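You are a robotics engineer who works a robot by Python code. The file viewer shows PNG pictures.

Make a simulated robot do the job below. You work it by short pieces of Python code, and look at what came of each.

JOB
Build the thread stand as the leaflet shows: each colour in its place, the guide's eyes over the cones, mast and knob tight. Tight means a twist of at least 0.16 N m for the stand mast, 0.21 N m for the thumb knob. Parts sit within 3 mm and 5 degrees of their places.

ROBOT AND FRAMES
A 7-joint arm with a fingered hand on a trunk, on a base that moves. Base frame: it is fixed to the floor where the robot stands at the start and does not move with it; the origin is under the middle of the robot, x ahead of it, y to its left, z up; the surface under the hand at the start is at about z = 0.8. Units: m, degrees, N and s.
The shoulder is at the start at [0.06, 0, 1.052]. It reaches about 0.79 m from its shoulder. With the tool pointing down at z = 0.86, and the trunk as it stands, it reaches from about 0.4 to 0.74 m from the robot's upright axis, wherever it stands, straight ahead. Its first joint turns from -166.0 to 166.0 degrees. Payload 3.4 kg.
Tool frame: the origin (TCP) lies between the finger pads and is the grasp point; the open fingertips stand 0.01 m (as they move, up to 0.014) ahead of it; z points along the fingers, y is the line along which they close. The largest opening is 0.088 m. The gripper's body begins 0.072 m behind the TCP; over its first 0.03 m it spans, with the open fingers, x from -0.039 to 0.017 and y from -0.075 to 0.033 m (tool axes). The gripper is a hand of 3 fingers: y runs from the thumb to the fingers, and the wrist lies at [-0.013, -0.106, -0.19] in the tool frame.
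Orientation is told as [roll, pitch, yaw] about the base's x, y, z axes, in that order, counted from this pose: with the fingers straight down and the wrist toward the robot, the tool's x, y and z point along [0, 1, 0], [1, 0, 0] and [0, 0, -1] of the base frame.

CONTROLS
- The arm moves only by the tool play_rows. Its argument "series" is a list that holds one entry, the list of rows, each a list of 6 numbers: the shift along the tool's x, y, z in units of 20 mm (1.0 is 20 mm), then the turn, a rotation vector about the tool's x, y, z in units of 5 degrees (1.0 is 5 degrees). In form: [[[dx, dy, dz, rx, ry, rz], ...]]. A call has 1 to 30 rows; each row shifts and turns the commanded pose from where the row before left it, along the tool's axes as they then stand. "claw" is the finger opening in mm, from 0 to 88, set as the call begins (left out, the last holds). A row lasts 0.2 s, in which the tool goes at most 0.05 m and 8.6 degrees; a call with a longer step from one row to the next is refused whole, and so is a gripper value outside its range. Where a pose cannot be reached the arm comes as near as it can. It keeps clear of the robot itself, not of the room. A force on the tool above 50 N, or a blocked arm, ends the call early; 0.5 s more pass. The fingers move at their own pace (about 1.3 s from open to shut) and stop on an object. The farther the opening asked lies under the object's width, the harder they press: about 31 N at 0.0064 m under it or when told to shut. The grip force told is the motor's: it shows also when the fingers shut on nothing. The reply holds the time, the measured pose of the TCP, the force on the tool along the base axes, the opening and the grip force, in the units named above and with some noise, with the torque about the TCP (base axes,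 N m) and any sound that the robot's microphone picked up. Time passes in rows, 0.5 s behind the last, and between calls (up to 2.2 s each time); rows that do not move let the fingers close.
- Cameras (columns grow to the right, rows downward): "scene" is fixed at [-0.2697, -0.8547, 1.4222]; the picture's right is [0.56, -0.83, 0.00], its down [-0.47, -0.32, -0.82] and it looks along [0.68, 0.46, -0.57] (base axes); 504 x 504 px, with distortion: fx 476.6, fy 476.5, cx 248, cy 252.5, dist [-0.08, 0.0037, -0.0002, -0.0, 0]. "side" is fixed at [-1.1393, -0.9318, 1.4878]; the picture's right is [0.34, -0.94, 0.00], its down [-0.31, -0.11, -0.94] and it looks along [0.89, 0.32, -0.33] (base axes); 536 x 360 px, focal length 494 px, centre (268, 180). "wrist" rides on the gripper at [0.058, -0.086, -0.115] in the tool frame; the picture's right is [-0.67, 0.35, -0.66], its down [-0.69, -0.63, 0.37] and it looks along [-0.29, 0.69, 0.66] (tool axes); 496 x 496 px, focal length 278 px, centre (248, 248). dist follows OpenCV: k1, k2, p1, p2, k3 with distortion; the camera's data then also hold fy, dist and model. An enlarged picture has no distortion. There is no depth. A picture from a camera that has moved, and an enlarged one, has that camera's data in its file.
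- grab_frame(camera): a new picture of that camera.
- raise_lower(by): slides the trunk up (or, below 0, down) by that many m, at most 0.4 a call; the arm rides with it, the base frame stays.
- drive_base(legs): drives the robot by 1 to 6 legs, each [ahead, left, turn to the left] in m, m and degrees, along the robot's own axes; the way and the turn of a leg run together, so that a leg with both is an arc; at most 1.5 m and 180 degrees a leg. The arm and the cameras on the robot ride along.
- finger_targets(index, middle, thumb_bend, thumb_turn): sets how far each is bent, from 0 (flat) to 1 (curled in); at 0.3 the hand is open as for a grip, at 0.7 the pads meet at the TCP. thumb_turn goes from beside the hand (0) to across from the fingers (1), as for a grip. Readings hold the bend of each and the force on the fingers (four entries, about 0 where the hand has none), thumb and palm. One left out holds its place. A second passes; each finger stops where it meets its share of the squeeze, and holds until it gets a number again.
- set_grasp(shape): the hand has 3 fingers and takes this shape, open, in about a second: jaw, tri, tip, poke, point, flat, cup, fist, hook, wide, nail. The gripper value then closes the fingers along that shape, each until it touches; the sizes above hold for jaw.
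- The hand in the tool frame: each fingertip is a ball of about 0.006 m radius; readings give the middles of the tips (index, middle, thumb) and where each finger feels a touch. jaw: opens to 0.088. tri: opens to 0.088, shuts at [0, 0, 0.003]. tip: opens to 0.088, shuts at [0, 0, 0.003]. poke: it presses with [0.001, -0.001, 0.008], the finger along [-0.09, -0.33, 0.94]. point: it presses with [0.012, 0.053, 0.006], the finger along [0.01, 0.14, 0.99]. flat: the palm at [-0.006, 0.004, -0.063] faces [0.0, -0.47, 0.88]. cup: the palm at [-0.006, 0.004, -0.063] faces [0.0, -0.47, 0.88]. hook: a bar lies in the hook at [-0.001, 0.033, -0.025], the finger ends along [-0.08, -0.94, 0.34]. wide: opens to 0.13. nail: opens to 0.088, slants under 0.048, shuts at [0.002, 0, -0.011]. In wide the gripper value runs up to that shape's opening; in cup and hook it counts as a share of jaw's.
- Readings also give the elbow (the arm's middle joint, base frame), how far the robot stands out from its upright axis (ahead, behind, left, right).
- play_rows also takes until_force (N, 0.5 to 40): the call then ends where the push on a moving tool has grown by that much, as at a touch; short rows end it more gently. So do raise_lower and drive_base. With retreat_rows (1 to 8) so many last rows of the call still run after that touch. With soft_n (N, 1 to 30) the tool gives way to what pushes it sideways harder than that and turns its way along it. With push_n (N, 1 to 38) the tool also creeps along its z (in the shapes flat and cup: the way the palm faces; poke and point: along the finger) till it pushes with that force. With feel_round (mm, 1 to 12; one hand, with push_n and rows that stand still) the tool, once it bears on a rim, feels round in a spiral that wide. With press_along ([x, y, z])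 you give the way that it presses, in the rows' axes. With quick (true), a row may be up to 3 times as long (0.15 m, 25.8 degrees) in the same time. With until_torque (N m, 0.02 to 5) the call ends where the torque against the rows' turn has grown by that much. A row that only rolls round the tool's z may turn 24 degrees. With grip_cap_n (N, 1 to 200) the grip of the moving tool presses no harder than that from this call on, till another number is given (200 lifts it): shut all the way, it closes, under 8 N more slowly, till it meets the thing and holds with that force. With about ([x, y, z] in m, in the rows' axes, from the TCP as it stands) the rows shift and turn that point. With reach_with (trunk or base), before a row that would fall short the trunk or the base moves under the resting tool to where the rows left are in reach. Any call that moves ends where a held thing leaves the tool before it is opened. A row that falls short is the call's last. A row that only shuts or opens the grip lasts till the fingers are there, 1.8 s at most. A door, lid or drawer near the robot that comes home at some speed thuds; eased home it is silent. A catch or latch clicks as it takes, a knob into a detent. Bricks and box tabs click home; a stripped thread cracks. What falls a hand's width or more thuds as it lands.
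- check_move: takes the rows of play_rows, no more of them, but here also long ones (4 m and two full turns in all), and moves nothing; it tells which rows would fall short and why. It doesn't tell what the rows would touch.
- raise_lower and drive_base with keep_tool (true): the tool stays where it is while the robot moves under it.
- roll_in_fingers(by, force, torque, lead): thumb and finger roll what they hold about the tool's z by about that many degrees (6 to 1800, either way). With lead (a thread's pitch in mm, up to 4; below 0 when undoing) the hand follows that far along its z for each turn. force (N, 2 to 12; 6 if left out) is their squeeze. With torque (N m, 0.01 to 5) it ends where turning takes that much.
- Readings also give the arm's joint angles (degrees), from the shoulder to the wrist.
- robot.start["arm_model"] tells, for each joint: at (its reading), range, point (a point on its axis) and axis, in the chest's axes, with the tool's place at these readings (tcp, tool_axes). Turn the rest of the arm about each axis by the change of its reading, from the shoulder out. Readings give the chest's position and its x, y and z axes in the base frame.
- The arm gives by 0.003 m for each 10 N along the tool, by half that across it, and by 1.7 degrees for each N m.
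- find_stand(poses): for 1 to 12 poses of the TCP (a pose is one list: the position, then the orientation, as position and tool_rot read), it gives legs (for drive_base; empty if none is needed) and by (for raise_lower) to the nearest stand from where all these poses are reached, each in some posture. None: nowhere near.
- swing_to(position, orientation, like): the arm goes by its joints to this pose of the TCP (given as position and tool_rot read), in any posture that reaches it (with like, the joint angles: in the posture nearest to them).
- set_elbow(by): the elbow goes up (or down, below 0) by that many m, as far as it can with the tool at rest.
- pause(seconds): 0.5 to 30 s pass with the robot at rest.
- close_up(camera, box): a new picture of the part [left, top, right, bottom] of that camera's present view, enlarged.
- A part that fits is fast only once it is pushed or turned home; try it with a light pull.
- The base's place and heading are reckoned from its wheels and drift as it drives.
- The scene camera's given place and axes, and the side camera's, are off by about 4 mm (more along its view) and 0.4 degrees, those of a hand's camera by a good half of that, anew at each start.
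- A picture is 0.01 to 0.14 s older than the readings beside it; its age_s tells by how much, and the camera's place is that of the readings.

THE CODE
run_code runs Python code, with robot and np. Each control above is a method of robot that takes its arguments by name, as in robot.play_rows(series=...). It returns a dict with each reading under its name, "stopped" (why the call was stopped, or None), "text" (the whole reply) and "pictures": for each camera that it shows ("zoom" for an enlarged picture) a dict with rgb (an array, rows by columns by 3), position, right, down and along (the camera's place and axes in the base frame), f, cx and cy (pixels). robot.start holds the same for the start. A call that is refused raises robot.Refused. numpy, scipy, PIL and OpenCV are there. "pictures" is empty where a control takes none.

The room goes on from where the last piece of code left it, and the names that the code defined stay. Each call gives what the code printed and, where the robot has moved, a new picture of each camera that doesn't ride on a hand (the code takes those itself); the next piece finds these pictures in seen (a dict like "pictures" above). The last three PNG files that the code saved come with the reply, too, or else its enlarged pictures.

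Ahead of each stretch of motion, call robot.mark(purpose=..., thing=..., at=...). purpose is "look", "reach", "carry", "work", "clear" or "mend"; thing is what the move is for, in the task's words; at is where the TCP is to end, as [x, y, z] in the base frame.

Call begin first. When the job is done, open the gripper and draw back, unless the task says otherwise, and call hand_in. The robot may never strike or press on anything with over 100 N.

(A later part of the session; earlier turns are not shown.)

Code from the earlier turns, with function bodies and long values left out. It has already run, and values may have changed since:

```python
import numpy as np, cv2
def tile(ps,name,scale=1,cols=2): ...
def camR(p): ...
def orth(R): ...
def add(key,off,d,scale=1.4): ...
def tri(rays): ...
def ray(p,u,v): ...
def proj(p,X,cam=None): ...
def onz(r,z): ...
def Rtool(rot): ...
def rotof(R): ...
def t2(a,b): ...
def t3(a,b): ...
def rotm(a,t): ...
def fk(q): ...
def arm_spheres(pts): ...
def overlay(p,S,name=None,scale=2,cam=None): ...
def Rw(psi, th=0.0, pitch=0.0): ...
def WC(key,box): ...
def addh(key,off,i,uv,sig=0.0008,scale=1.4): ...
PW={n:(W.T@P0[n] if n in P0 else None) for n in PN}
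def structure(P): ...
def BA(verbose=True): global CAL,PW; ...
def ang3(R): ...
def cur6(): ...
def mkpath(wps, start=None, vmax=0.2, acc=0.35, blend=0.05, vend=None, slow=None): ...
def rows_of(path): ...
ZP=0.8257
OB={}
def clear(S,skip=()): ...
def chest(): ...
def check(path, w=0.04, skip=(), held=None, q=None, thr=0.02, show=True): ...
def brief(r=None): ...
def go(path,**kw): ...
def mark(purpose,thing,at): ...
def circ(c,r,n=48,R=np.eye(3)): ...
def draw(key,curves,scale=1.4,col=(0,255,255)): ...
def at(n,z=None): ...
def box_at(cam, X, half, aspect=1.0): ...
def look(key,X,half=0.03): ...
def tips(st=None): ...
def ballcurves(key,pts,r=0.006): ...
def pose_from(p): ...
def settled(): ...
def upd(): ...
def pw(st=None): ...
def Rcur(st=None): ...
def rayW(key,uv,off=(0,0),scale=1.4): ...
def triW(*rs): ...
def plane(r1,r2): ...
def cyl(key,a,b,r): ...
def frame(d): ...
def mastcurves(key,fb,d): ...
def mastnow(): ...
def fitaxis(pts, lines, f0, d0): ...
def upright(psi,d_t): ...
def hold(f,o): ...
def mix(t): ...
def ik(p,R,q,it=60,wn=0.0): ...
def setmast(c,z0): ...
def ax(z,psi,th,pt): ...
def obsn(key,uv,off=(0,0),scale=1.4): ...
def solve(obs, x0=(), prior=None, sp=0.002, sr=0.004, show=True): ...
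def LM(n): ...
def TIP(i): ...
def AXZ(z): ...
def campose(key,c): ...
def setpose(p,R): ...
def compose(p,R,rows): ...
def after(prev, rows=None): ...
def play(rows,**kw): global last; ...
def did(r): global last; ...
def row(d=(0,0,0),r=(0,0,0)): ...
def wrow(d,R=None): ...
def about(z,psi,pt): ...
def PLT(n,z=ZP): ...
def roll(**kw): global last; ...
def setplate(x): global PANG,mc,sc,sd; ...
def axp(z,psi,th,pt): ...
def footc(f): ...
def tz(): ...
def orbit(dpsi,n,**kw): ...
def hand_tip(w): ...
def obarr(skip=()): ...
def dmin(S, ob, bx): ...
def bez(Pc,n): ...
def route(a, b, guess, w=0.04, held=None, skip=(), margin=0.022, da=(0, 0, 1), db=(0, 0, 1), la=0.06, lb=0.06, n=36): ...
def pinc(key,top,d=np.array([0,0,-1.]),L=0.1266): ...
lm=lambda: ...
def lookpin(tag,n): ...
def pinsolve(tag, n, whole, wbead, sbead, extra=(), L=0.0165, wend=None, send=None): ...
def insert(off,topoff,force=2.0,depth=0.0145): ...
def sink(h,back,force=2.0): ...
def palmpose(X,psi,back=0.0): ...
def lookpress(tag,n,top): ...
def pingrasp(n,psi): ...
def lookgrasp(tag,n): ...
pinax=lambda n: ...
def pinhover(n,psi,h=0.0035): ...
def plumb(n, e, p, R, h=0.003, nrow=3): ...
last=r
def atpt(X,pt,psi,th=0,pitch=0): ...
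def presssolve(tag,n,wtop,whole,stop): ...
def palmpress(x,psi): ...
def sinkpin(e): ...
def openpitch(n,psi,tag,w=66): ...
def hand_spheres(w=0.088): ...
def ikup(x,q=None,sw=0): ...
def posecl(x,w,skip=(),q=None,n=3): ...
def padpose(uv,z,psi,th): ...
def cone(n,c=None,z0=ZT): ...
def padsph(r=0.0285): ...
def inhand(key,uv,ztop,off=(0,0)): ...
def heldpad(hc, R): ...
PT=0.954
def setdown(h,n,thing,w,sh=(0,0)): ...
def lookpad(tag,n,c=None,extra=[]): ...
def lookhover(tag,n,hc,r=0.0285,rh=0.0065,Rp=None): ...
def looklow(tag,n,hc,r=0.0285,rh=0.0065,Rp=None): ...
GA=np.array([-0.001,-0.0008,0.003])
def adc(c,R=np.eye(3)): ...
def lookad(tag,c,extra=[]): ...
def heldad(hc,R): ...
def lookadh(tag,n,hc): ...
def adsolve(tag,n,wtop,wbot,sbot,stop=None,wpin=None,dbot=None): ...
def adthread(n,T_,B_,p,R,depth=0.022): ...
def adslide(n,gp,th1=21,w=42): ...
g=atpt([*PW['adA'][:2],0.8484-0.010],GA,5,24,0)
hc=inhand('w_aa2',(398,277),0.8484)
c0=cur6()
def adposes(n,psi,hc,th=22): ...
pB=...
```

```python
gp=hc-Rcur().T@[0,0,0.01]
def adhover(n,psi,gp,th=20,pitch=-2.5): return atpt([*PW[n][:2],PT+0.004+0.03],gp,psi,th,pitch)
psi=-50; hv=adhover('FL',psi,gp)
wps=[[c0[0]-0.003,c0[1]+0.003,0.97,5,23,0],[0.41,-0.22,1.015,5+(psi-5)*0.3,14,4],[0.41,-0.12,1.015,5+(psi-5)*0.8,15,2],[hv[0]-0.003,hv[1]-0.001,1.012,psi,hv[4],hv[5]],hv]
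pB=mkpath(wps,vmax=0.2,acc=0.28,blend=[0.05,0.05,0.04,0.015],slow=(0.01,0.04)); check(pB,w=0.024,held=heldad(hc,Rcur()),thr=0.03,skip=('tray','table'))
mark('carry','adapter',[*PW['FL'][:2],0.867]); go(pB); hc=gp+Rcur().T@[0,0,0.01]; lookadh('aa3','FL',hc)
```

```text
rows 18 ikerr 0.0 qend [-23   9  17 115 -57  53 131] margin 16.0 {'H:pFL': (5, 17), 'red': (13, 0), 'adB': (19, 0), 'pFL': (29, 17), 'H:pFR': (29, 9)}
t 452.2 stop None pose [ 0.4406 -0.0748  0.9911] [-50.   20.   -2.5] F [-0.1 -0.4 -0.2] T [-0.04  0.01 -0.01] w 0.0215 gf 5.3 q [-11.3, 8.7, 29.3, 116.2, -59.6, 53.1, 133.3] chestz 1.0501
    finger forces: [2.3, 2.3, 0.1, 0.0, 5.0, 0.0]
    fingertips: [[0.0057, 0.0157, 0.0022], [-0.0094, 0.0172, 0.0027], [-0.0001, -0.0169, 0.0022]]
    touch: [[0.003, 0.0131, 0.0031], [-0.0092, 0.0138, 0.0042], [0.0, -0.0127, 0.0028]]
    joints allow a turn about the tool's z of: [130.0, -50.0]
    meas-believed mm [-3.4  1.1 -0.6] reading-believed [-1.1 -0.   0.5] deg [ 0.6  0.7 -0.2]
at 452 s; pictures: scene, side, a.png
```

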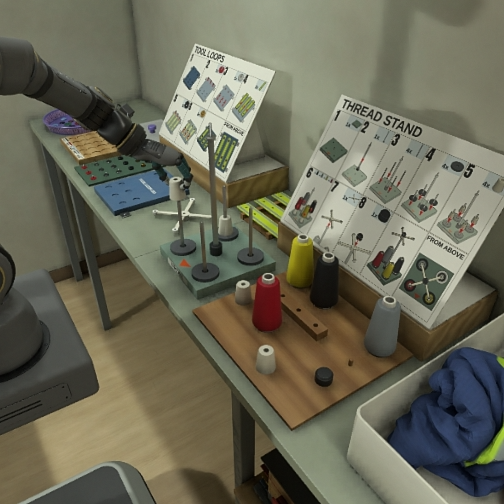

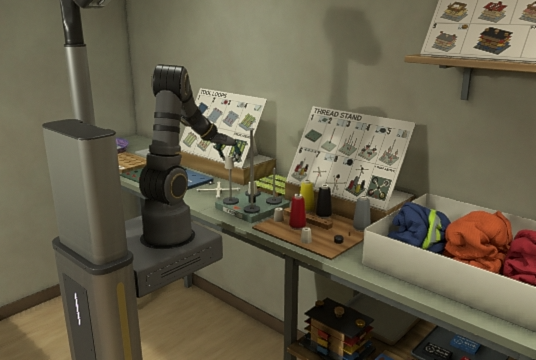

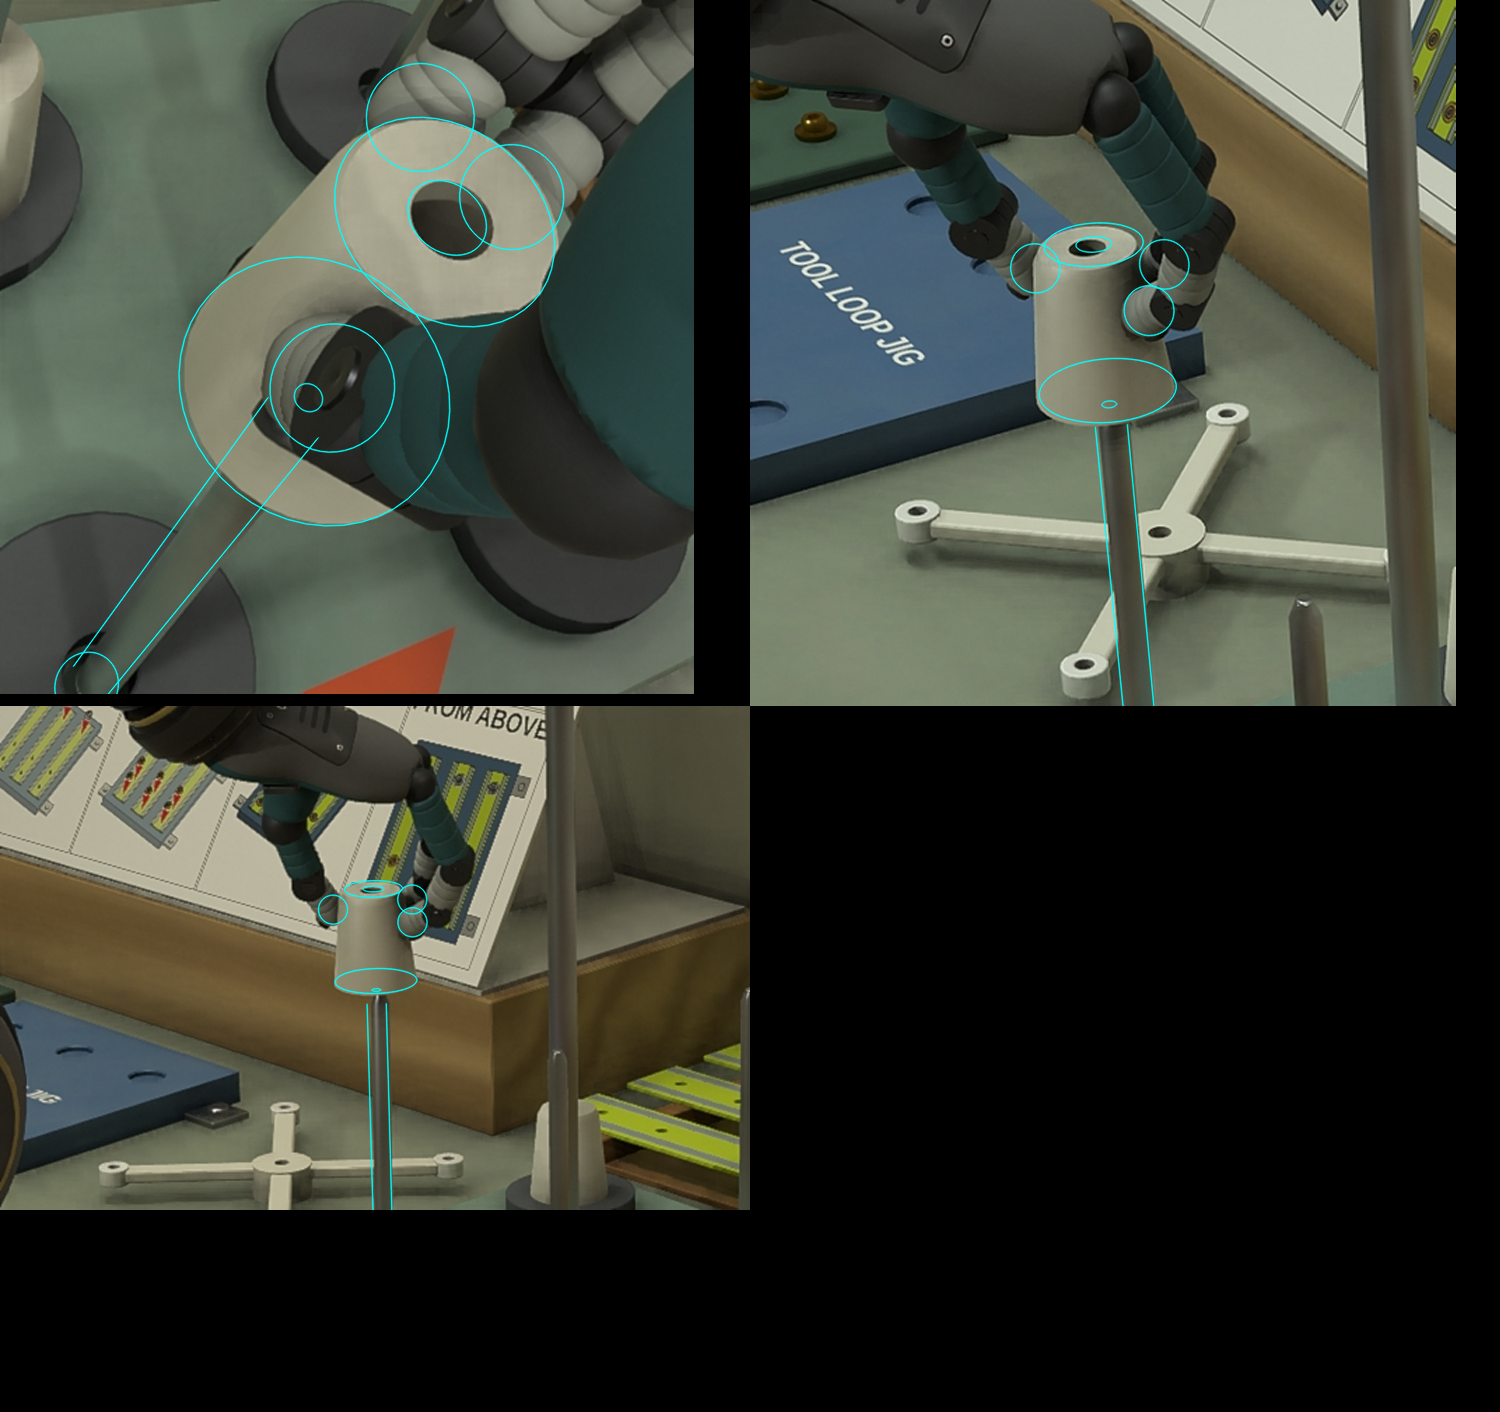

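```python
T_,B_,p,R=adsolve('aa3','FL',(451,220),(315,391),(1105,393),stop=(1090,246),wpin=(190,555))
gp=adthread('FL',T_,B_,p,R,depth=0.016)
if not last['stopped']: adslide('FL',gp,th1=max(21,cur6()[4]))
lookad('aa5',PW['FL']+[0,0,0.048],extra=[circ(PW['FL']+[0,0,0.008],0.0285)])
```

```text
hand err mm [-0.1  0.3 -0.6] deg [-0.01 -0.05 -0.  ] res [-0.   0.   0.1 -0.1 -0.1 -0.2  0.5  0.3 -0.2]
top [-0.5  0.1 43.4] bottom [-0.6  0.9  3.1]
[  0.441   -0.0747   0.9889 -49.6379  19.3453  -3.575 ]
t 454.4 stop None pose [ 0.441  -0.0747  0.9714] [-49.6  19.3  -3.6] F [ 0.6 -0.6  0.2] T [-0.04 -0.02  0.  ] w 0.0215 gf 6.4 q [-12.7, 12.0, 28.8, 116.4, -63.2, 54.0, 137.1] chestz 1.0501
    finger forces: [2.4, 2.4, 0.0, 0.0, 4.9, 0.0]
    fingertips: [[0.0057, 0.0157, 0.0022], [-0.0094, 0.0172, 0.0027], [-0.0001, -0.0169, 0.0022]]
    touch: [[0.0029, 0.0129, 0.0036], [-0.0095, 0.0133, 0.0036], [0.0004, -0.0126, 0.0029]]
    joints allow a turn about the tool's z of: [130.0, -50.0]
    meas-believed mm [-2.7  0.1  0.4] reading-believed [-1.3  1.3  0.9] deg [ 0.   0.2 -0.1]
rows 9 ikerr 0.0 qend [-59  27 -21 120 -67  35 155] margin 15.0 {'pFL': (6, 6)}
t 456.9 stop None pose [ 0.441  -0.0748  0.8701] [-49.6  21.   -3.6] F [-0.5  0.4 -0.7] T [ 0.02 -0.    0.01] w 0.0216 gf 6.2 q [-18.2, 26.8, 23.2, 120.5, -83.7, 49.9, 162.4] chestz 1.0501
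    finger forces: [2.4, 2.4, 0.0, 0.1, 4.9, 0.0]
    fingertips: [[0.0057, 0.0157, 0.0022], [-0.0094, 0.0172, 0.0027], [-0.0001, -0.0169, 0.0022]]
    touch: [[0.0029, 0.0118, 0.0029], [-0.0096, 0.0135, 0.0041], [-0.0001, -0.0136, 0.0031]]
    joints allow a turn about the tool's z of: [140.0, -60.0]
    meas-believed mm [-1.9  0.4 -0. ] reading-believed [-0.1  1.4 -0.7] deg [ 0.1  0.7 -0.2]
t 457.8 stop None pose [ 0.441  -0.0748  0.8656] [-49.6  21.   -3.6] F [0.1 1.  2. ] T [0.04 0.01 0.01] w 0.0218 gf 6.3 q [-18.4, 27.5, 22.9, 120.4, -84.4, 49.9, 163.2] chestz 1.0501
    finger forces: [2.9, 2.6, 0.0, 0.0, 5.4, 0.0]
    fingertips: [[0.0057, 0.0157, 0.0022], [-0.0094, 0.0172, 0.0027], [0.0006, -0.0164, 0.0018]]
    touch: [[0.0025, 0.0129, 0.003], [-0.0097, 0.0129, 0.0028], [0.0003, -0.0135, 0.0035]]
    joints allow a turn about the tool's z of: [140.0, -60.0]
    meas-believed mm [-0.6  0.9  0.9] reading-believed [-0.8  0.8  1.3] deg [ 0.1  0.6 -0.3]
down 4.5
at 458 s; pictures: scene, side, a.png
```

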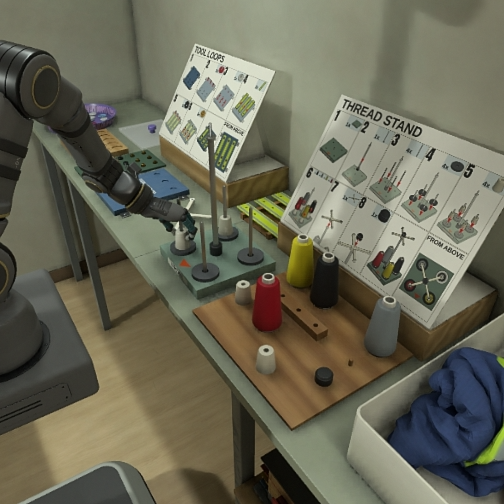

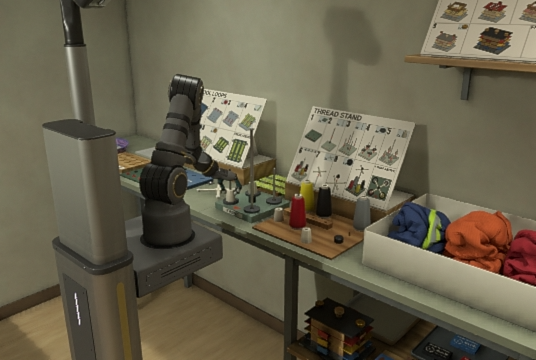

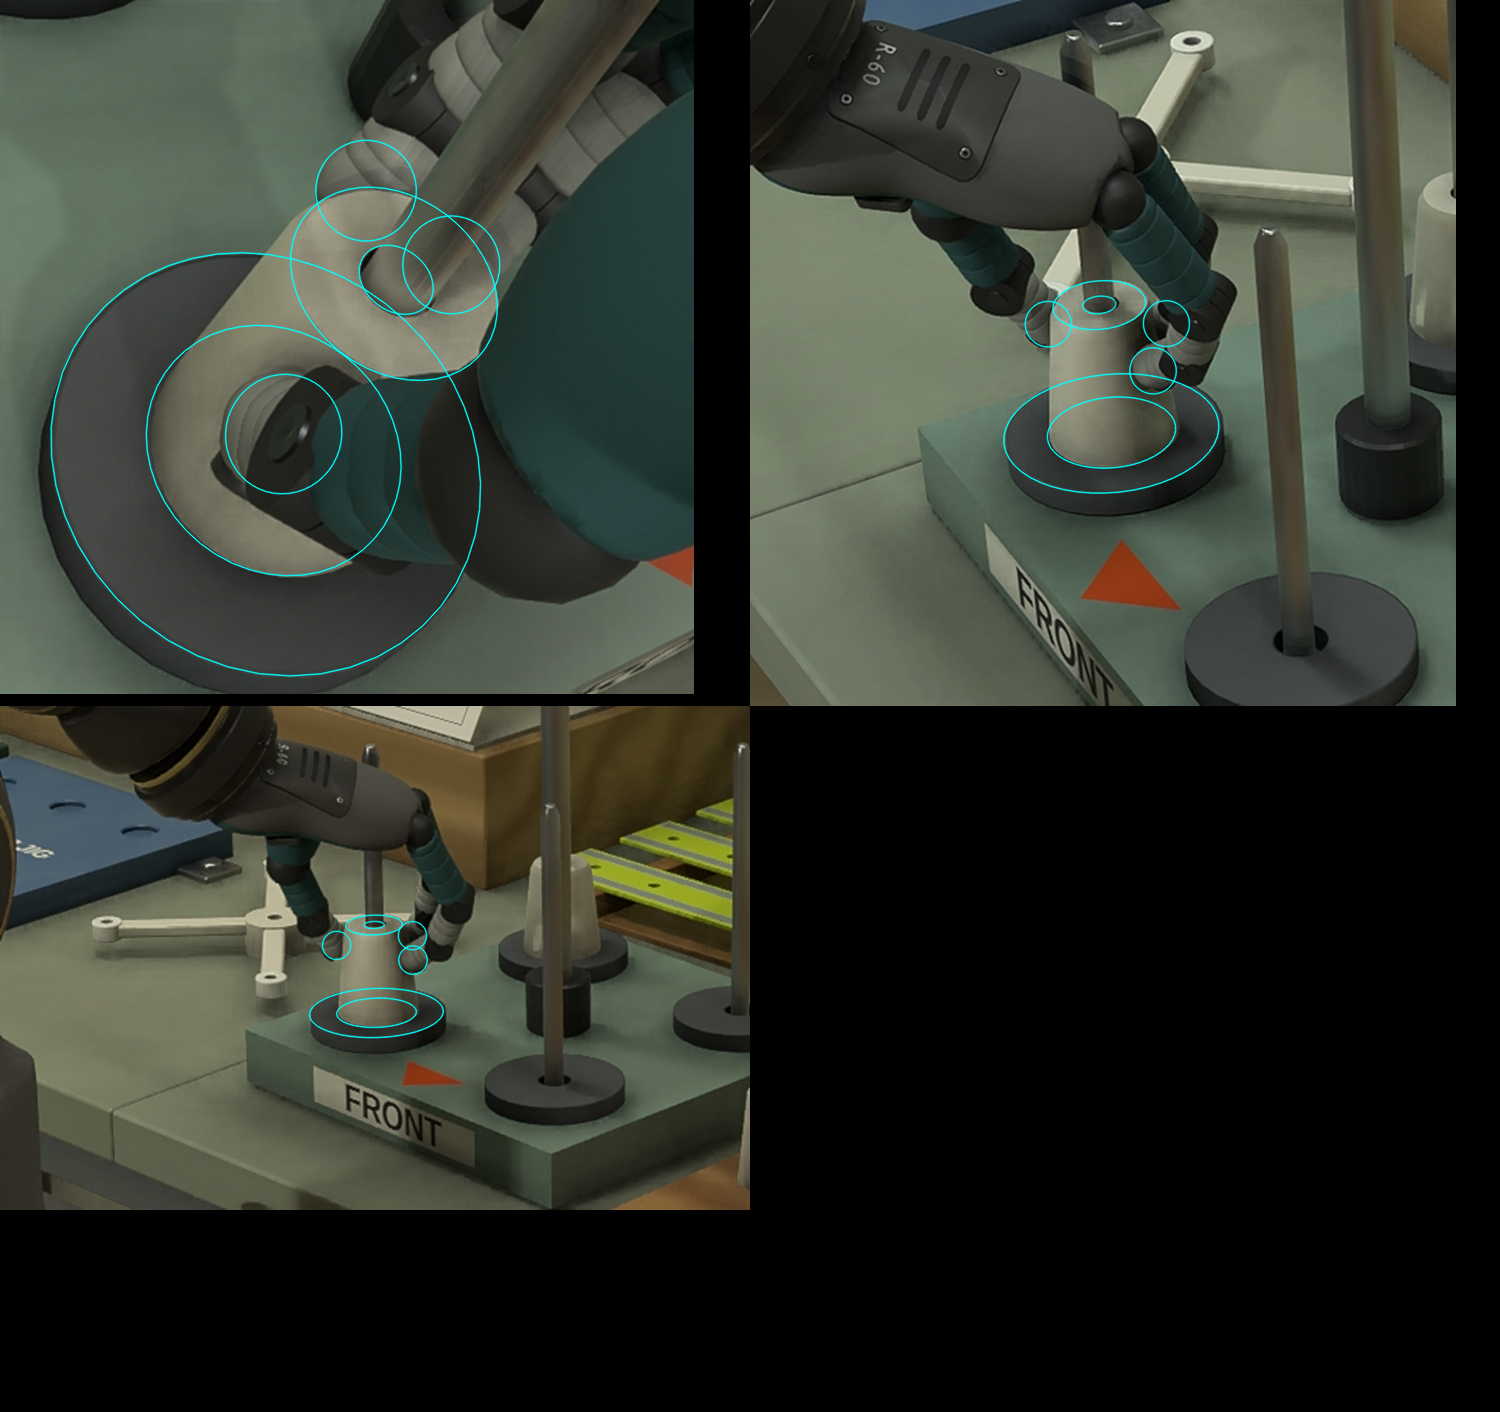

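```python
mark('clear','adapter',pw()); play([row()],claw=40)
OB['adFL']=(*PW['FL'][:2],ZP+0.008,ZP+0.048,0.017,0.0125)
c0=cur6(); g=atpt([*PW['adC'][:2],0.8484-0.010],GA,5,24,0); pre=g.copy(); pre[2]=0.88
cands={}
for nm,(u1,pt,th1) in dict(a=(0.415,5,10),b=(0.425,12,10),c=(0.425,15,18),d=(0.42,0,15)).items():
    wps=[[c0[0]-0.002,c0[1]-0.002,0.975,-48,20,-2],[u1,-0.13,0.985,-35,th1,pt],[u1+0.01,-0.25,0.985,-12,th1+4,pt],[g[0]+0.003,g[1]+0.02,0.965,5,24,0],[g[0],g[1],0.91,5,24,0],pre]
    pB=mkpath(wps,vmax=0.23,blend=[0.02,0.05,0.07,0.05,0.02]); print(nm); q1=check(pB,w=0.04,thr=0.03); cands[nm]=pB
```

```text
t 459.2 stop None pose [ 0.441  -0.0748  0.8656] [-49.6  21.   -3.6] F [-0.5  0.7  0.7] T [ 0.02 -0.03  0.01] w 0.0392 gf 0.0 q [-18.4, 27.6, 22.9, 120.4, -84.5, 49.9, 163.3] chestz 1.0501
    mean force: [0.17, 0.03, 0.75]
    finger forces: [0.0, 0.0, 0.0, 0.0, 0.0, 0.0]
    fingertips: [[0.005, 0.0262, 0.003], [-0.0093, 0.0259, 0.003], [0.0004, -0.027, 0.0032]]
    joints allow a turn about the tool's z of: [140.0, -60.0]
    meas-believed mm [-1.2  1.6  1.1] reading-believed [-0.8  1.  -0.8] deg [ 0.1  0.5 -0.2]
a
rows 20 ikerr 0.0 qend [ 15  38 -38 106  77  67 -93] margin 10.0 {'pFL': (6, 0), 'adFL': (6, 0), 'pFR': (17, 8), 'adC': (23, 19), 'padFL': (23, 0), 'mast': (24, 5)}
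b
rows 21 ikerr 0.0 qend [ 29  33 -21 106  69  59 -90] margin 10.0 {'pFL': (6, 0), 'adFL': (6, 0), 'pFR': (15, 9), 'mast': (18, 6), 'adC': (23, 20), 'padFL': (23, 0)}
c
rows 21 ikerr 0.0 qend [ 28  33 -22 106  70  60 -91] margin 10.0 {'pFL': (6, 0), 'adFL': (6, 0), 'pFR': (14, 9), 'mast': (19, 6), 'adC': (23, 20), 'padFL': (23, 0)}
d
rows 20 ikerr 0.0 qend [ -81  -59 -112  106  -16   37  -35] margin 10.0 {'pFL': (6, 0), 'adFL': (6, 0), 'pFR': (19, 8), 'adC': (23, 19), 'padFL': (23, 0), 'mast': (24, 6)}
at 459 s; pictures: scene, side
```

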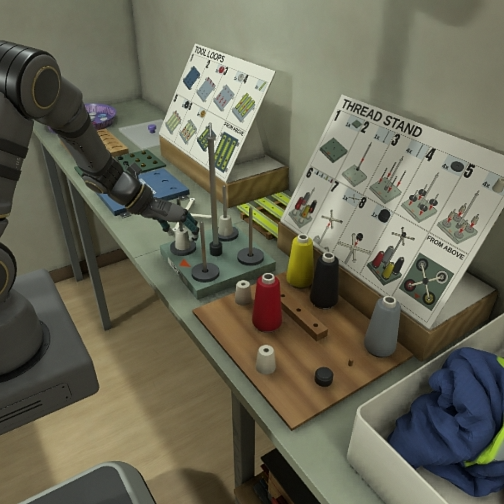

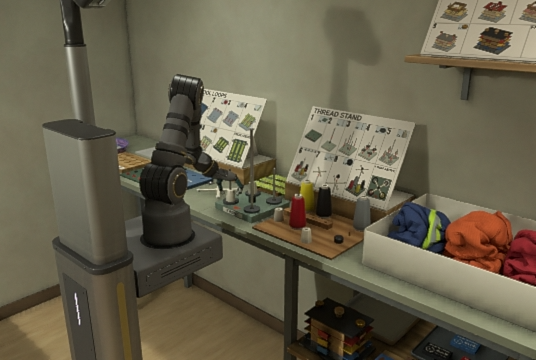

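```python
wps=[[c0[0]-0.002,c0[1]-0.002,0.978,-48,20,-2],[0.42,-0.13,0.992,-35,10,13],[0.432,-0.25,0.992,-12,14,13],[g[0]+0.003,g[1]+0.02,0.965,5,24,0],[g[0],g[1],0.91,5,24,0],pre]
pB=mkpath(wps,vmax=0.23,blend=[0.02,0.05,0.07,0.05,0.02]); q1=check(pB,w=0.04,thr=0.03)
mark('reach','adapter',g); go(pB); lookad('ac',PW['adC'])
```

```text
rows 21 ikerr 0.0 qend [ 28  33 -22 106  70  60 -91] margin 10.0 {'pFL': (6, 0), 'adFL': (6, 0), 'mast': (20, 6), 'pFR': (21, 9), 'adC': (23, 20), 'padFL': (23, 0)}
t 463.9 stop None pose [ 0.4079 -0.448   0.88  ] [ 5. 24.  0.] F [-0.3 -0.3  0.3] T [-0.    0.01  0.  ] w 0.04 gf 0.1 q [40.4, 31.8, -7.6, 106.4, 63.5, 54.8, -88.6] chestz 1.0504
    finger forces: [0.0, 0.1, 0.1, 0.1, 0.0, 0.0]
    fingertips: [[0.005, 0.0262, 0.003], [-0.0093, 0.0259, 0.003], [0.0004, -0.027, 0.0032]]
    joints allow a turn about the tool's z of: [180.0, -100.0]
    meas-believed mm [-0.3  0.2 -0.4] reading-believed [ 0.4  0.5 -0.5] deg [ 0.5  0.3 -0.7]
at 464 s; pictures: scene, side, a.png
```

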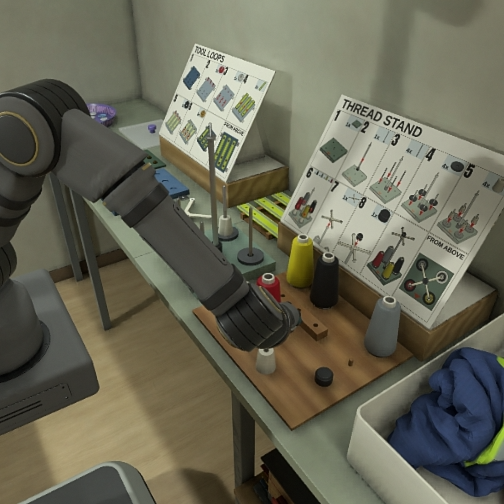

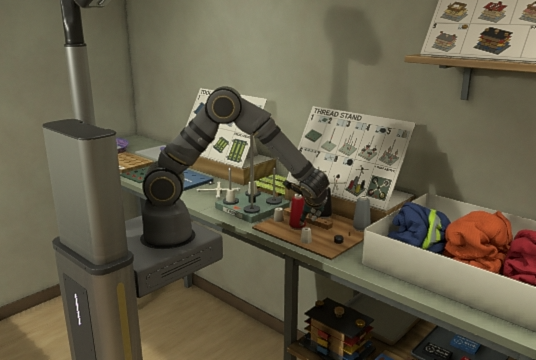

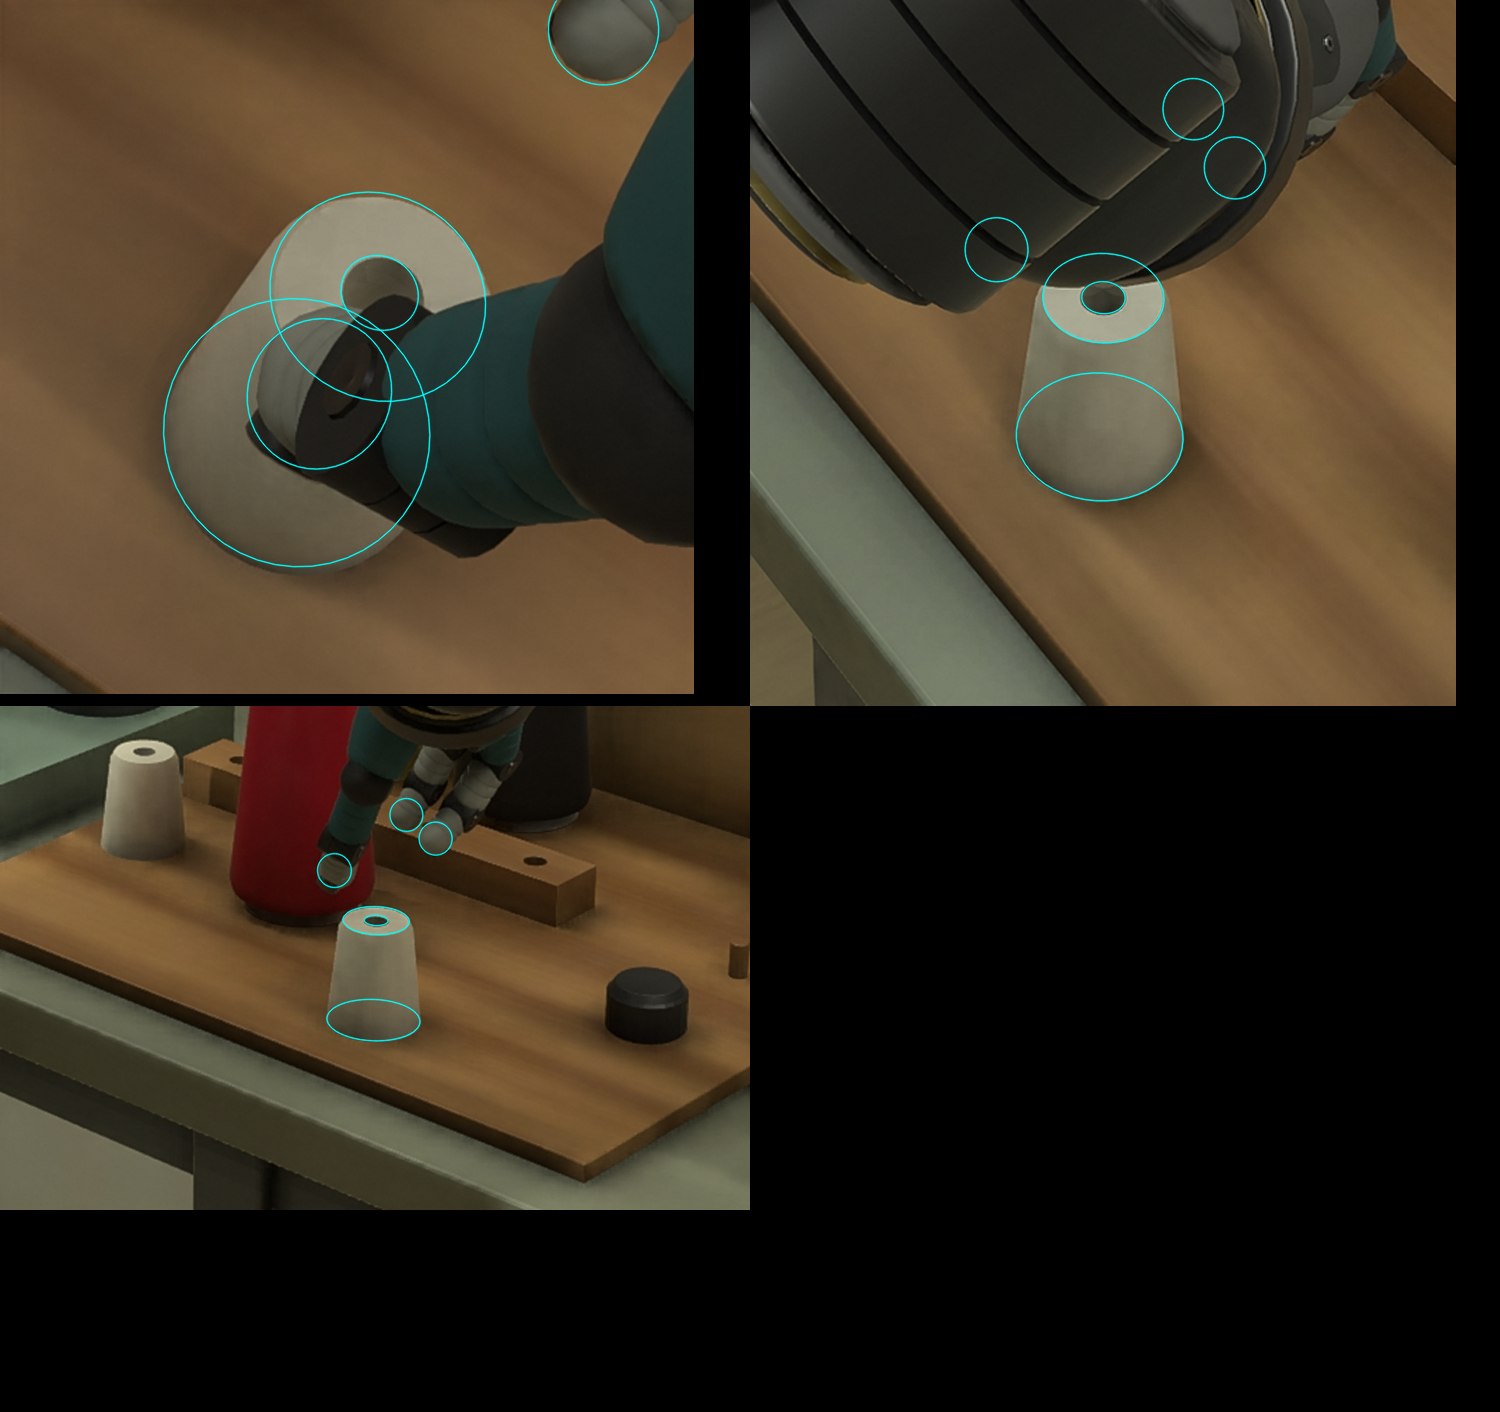

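```python
g[:2]+=[-0.0004,-0.0004]
go(mkpath([g],vmax=0.08,acc=0.18)); play([row()]*2,claw=0,grip_cap_n=6); OB.pop('adC',None); c0=cur6()
assert 0.017<last['gripper_width']<0.025 and min(last['finger forces'][0],last['finger forces'][1],last['finger forces'][4])>1
hc0=np.array([0.00226,0,-0.0065]); gp=hc0-Rcur().T@[0,0,0.01]; print(gp)
psi=28; hv=adhover('FR',psi,gp,19.5,-3.2)
wps=[[c0[0],c0[1],0.95,6,24,0],[0.425,-0.31,1.01,18,22,0],[hv[0]-0.001,hv[1]-0.003,1.014,psi,hv[4],hv[5]],hv]
pB=mkpath(wps,vmax=0.2,acc=0.28,blend=[0.06,0.06,0.016],slow=(0.01,0.04)); check(pB,w=0.024,held=heldad(hc0,Rcur()),thr=0.03,skip=('tray','table'))
mark('carry','adapter',[*PW['FR'][:2],0.867]); go(pB); hc=gp+Rcur().T@[0,0,0.01]; lookadh('ac3','FR',hc)
```

```text
t 465.2 stop None pose [ 0.4075 -0.4484  0.8415] [ 5. 24.  0.] F [ 0.3 -0.1 -0.7] T [-0.01 -0.03 -0.01] w 0.04 gf 0.1 q [41.7, 37.6, -6.0, 105.8, 67.0, 52.0, -94.3] chestz 1.0504
    finger forces: [0.0, 0.0, 0.0, 0.0, 0.1, 0.0]
    fingertips: [[0.005, 0.0262, 0.003], [-0.0093, 0.0259, 0.003], [0.0004, -0.027, 0.0032]]
    joints allow a turn about the tool's z of: [190.0, -110.0]
    meas-believed mm [ 0.1  1.8 -1.6] reading-believed [-0.3  0.7 -0.9] deg [ 0.4  0.2 -0.5]
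t 466.7 stop None pose [ 0.4075 -0.4484  0.8415] [ 5. 24.  0.] F [0.3 0.3 0.5] T [-0.02  0.   -0.02] w 0.0231 gf 5.7 q [41.7, 37.6, -6.0, 105.9, 67.0, 52.0, -94.3] chestz 1.0504
    mean force: [-0.02, 0.05, 0.11]
    finger forces: [3.5, 1.4, 0.1, 0.1, 5.2, 0.1]
    fingertips: [[0.0053, 0.0164, 0.0034], [-0.0085, 0.0169, 0.0027], [0.0001, -0.0192, 0.0018]]
    touch: [[0.0042, 0.012, 0.0033], [-0.0081, 0.0131, 0.0042], [0.0001, -0.0141, 0.003]]
    joints allow a turn about the tool's z of: [190.0, -110.0]
    meas-believed mm [-0.   2.  -1.5] reading-believed [-0.3  0.8 -0.8] deg [ 0.4  0.2 -0.5]
[-0.0018  0.      0.0026]
rows 16 ikerr 0.0 qend [ 18   6  10 119  56  44 -67] margin 28.0 {'H:pFR': (4, 15), 'pFR': (29, 15)}
t 470.4 stop None pose [ 0.4363 -0.1847  0.9911] [28.  19.5 -3.2] F [ 0.3  0.  -0.5] T [-0.03 -0.01  0.02] w 0.0229 gf 5.8 q [15.9, 5.1, 7.7, 119.4, 56.8, 44.3, -68.0] chestz 1.0504
    finger forces: [3.7, 1.5, 0.0, 0.0, 5.3, 0.1]
    fingertips: [[0.0053, 0.0164, 0.0034], [-0.0104, 0.0171, 0.0028], [0.0001, -0.0192, 0.0018]]
    touch: [[0.0044, 0.0127, 0.0034], [-0.0076, 0.0137, 0.0035], [0.0002, -0.014, 0.003]]
    joints allow a turn about the tool's z of: [30.0, -140.0]
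    meas-believed mm [-2.1  2.1  0.8] reading-believed [-0.8  0.9 -0.3] deg [ 0.3 -0.1 -0.6]
at 470 s; pictures: scene, side, a.png
```

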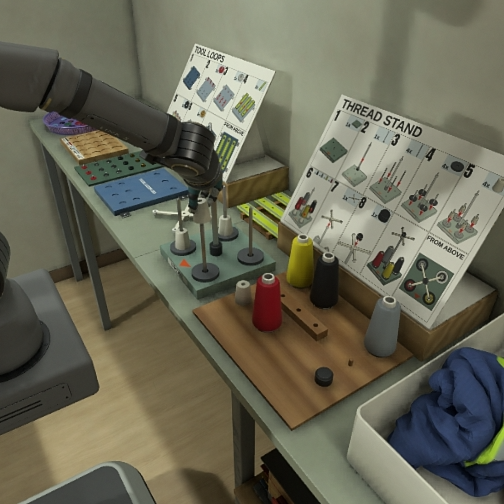

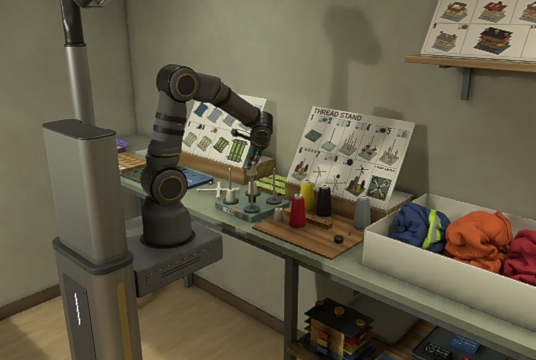

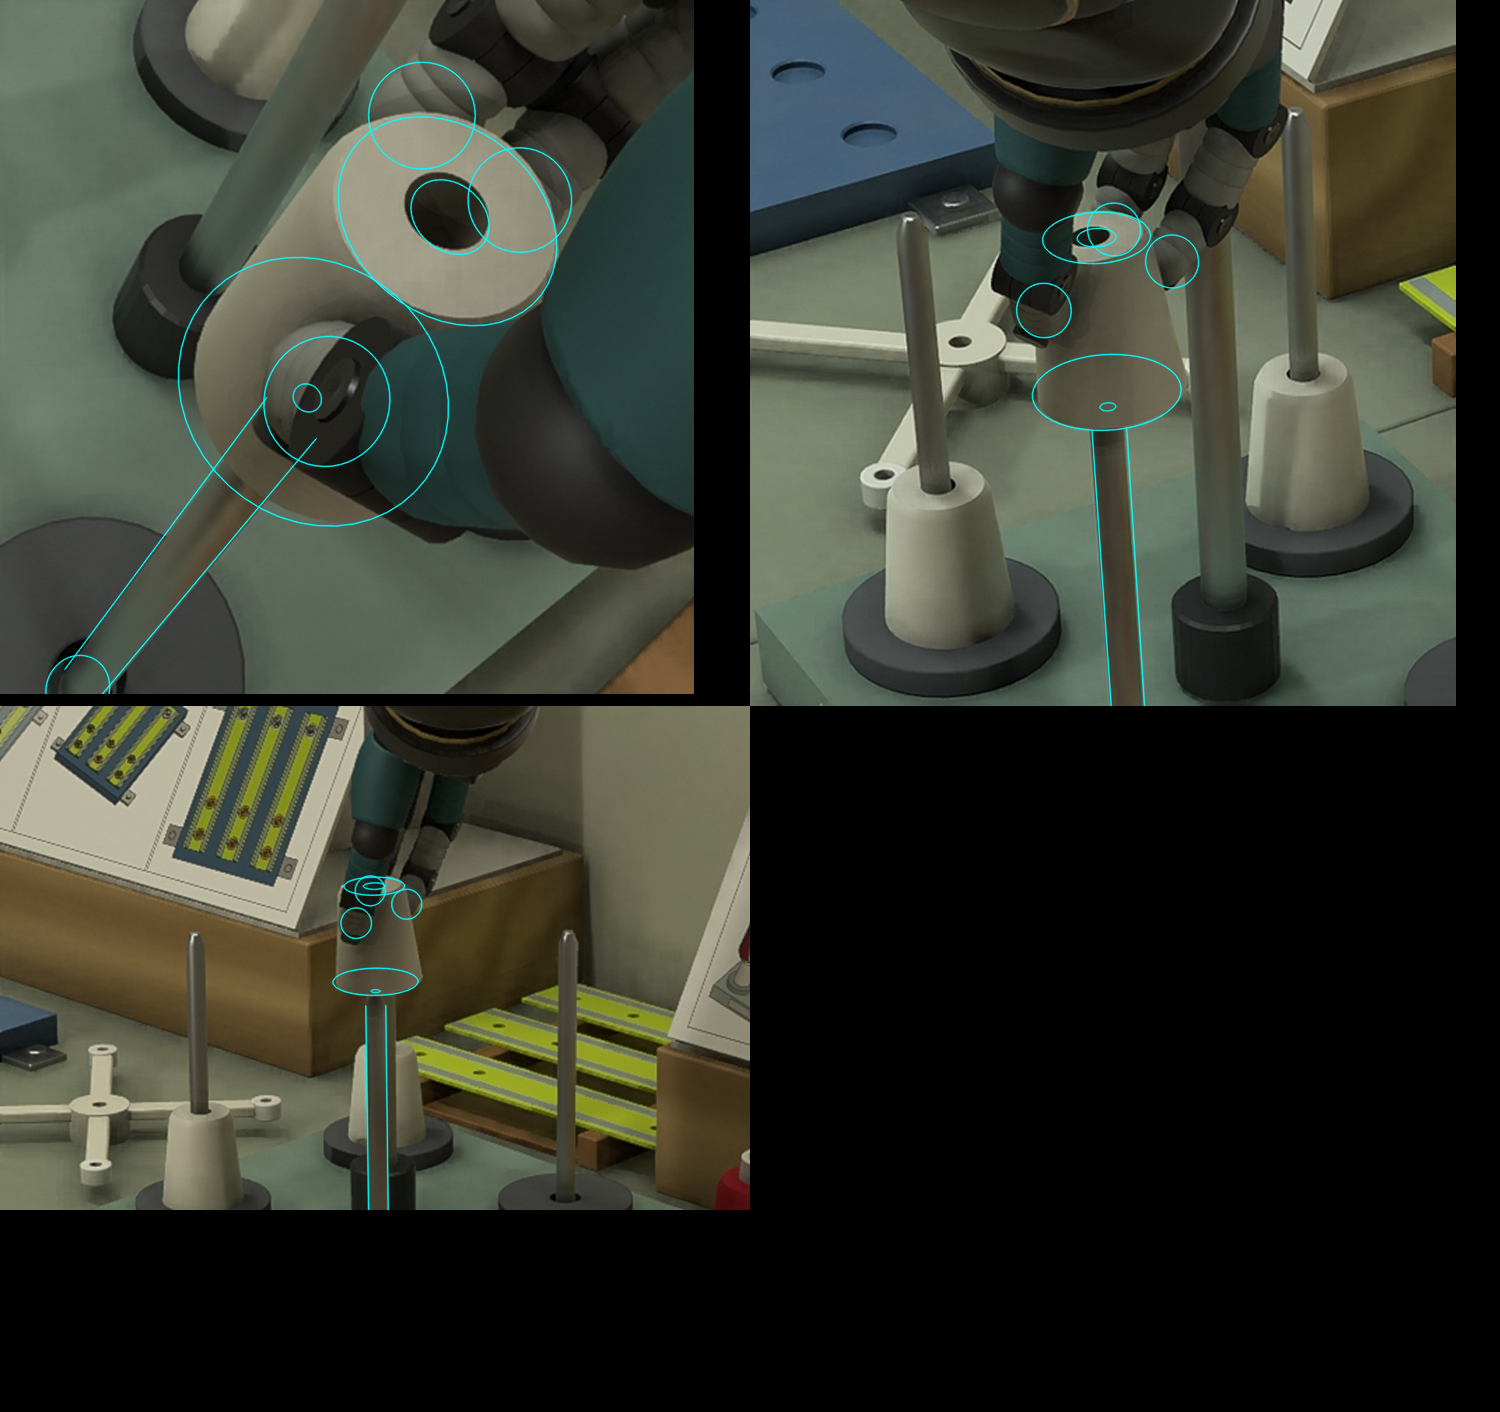

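```python
print(cur6())
```

```text
[ 0.4363 -0.1847  0.9911 28.     19.5    -3.2   ]
at 470 s; pictures: none, as the robot has not moved
```

```python
T_,B_,p,R=adsolve('ac3','FR',(446,211),(329,383),(1113,391),stop=(1091,237),wpin=(178,555))
print(p,ang3(R))
```

```text
hand err mm [-0.3 -0.5 -0. ] deg [-0.04 -0.04  0.  ] res [-0.   0.   0.1 -0.  -0.1  0.   0.5 -0.1  0.2]
top [-0.8  0.1 44.5] bottom [ 0.8 -1.2  4.5]
[ 0.436  -0.1851  0.9911] [28.006  19.4405 -3.217 ]
at 470 s; pictures: none, as the robot has not moved
```

View /tmp/a.png

```text
The path /tmp/a.png does not exist. Please provide a valid path.
```

```python
mark('carry','adapter',[*PW['FR'][:2],0.865])
gp=adthread('FR',T_,B_,p,R,depth=0.016)
print(last['stopped'],last['ft_force'])
if not last['stopped']: adslide('FR',gp,th1=max(21,cur6()[4]))
lookad('ac4',pw()+Rcur()@hc)
```

```text
[ 0.4365 -0.185   0.9881 27.5845 22.1748 -2.0309]
t 472.4 stop None pose [ 0.4365 -0.185   0.9706] [27.6 22.2 -2. ] F [-0.9 -0.  -0.6] T [ 0.01 -0.02  0.  ] w 0.0229 gf 5.8 q [16.4, 9.1, 7.7, 119.0, 58.8, 44.7, -70.1] chestz 1.0504
    finger forces: [3.6, 1.7, 0.0, 0.0, 5.5, 0.0]
    fingertips: [[0.0053, 0.0164, 0.0034], [-0.0104, 0.0171, 0.0028], [0.0001, -0.0192, 0.0018]]
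    touch: [[0.0046, 0.012, 0.0025], [-0.008, 0.0128, 0.0041], [-0.0003, -0.0138, 0.0033]]
    joints allow a turn about the tool's z of: [30.0, -140.0]
    meas-believed mm [-1.1  1.7  0. ] reading-believed [-2.5  1.3  0.9] deg [ 0.3  0.  -0.6]
None [-0.8, 0.3, -0.6]
rows 9 ikerr 0.0 qend [ 20  25  12 121  73  35 -93] margin 26.0 {'pFR': (8, 2)}
t 474.8 stop None pose [ 0.4365 -0.185   0.8693] [27.6 22.2 -2. ] F [-0.6  0.2  0. ] T [-0.03  0.05  0.02] w 0.0213 gf 5.5 q [18.9, 24.7, 10.6, 121.4, 74.6, 35.7, -94.0] chestz 1.0504
    finger forces: [3.1, 1.7, 0.0, 0.0, 5.2, 0.0]
    fingertips: [[0.0049, 0.015, 0.0049], [-0.0091, 0.0161, 0.002], [-0.0001, -0.0188, 0.0029]]
    touch: [[0.0046, 0.0116, 0.0028], [-0.0069, 0.0125, 0.0043], [-0.0011, -0.0151, 0.0036]]
    joints allow a turn about the tool's z of: [30.0, -170.0]
    meas-believed mm [-0.4  2.1  0.1] reading-believed [-0.1  2.7  1.3] deg [ 0.3  0.1 -0.5]
t 476.3 stop stopped in row 3: the force on the tool changed by as much as was asked; the commanded pose now lies on the row's line, as far along as the tool got pose [ 0.4366 -0.1854  0.8664] [27.5 22.2 -2. ] F [-0.3 -0.9  2.4] T [ 0.01  0.01 -0.03] w 0.0213 gf 5.6 q [19.1, 25.2, 10.8, 121.5, 75.3, 35.4, -94.9] chestz 1.0504
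    finger forces: [3.3, 2.0, 0.0, 0.1, 4.9, 0.0]
    fingertips: [[0.0049, 0.015, 0.0049], [-0.0091, 0.0161, 0.002], [-0.0007, -0.0184, 0.0013]]
    touch: [[0.0037, 0.0114, 0.0032], [-0.007, 0.0127, 0.0042], [-0.001, -0.0151, 0.0033]]
    joints allow a turn about the tool's z of: [30.0, -170.0]
    stopped in row 3: the force on the tool changed by as much as was asked; the commanded pose now lies on the row's line, as far along as the tool got
    meas-believed mm [-0.4  2.1  0.1] reading-believed [-0.1  3.3  0.3] deg [ 0.3  0.1 -0.5]
down 2.9
at 476 s; pictures: scene, side, a.png
```

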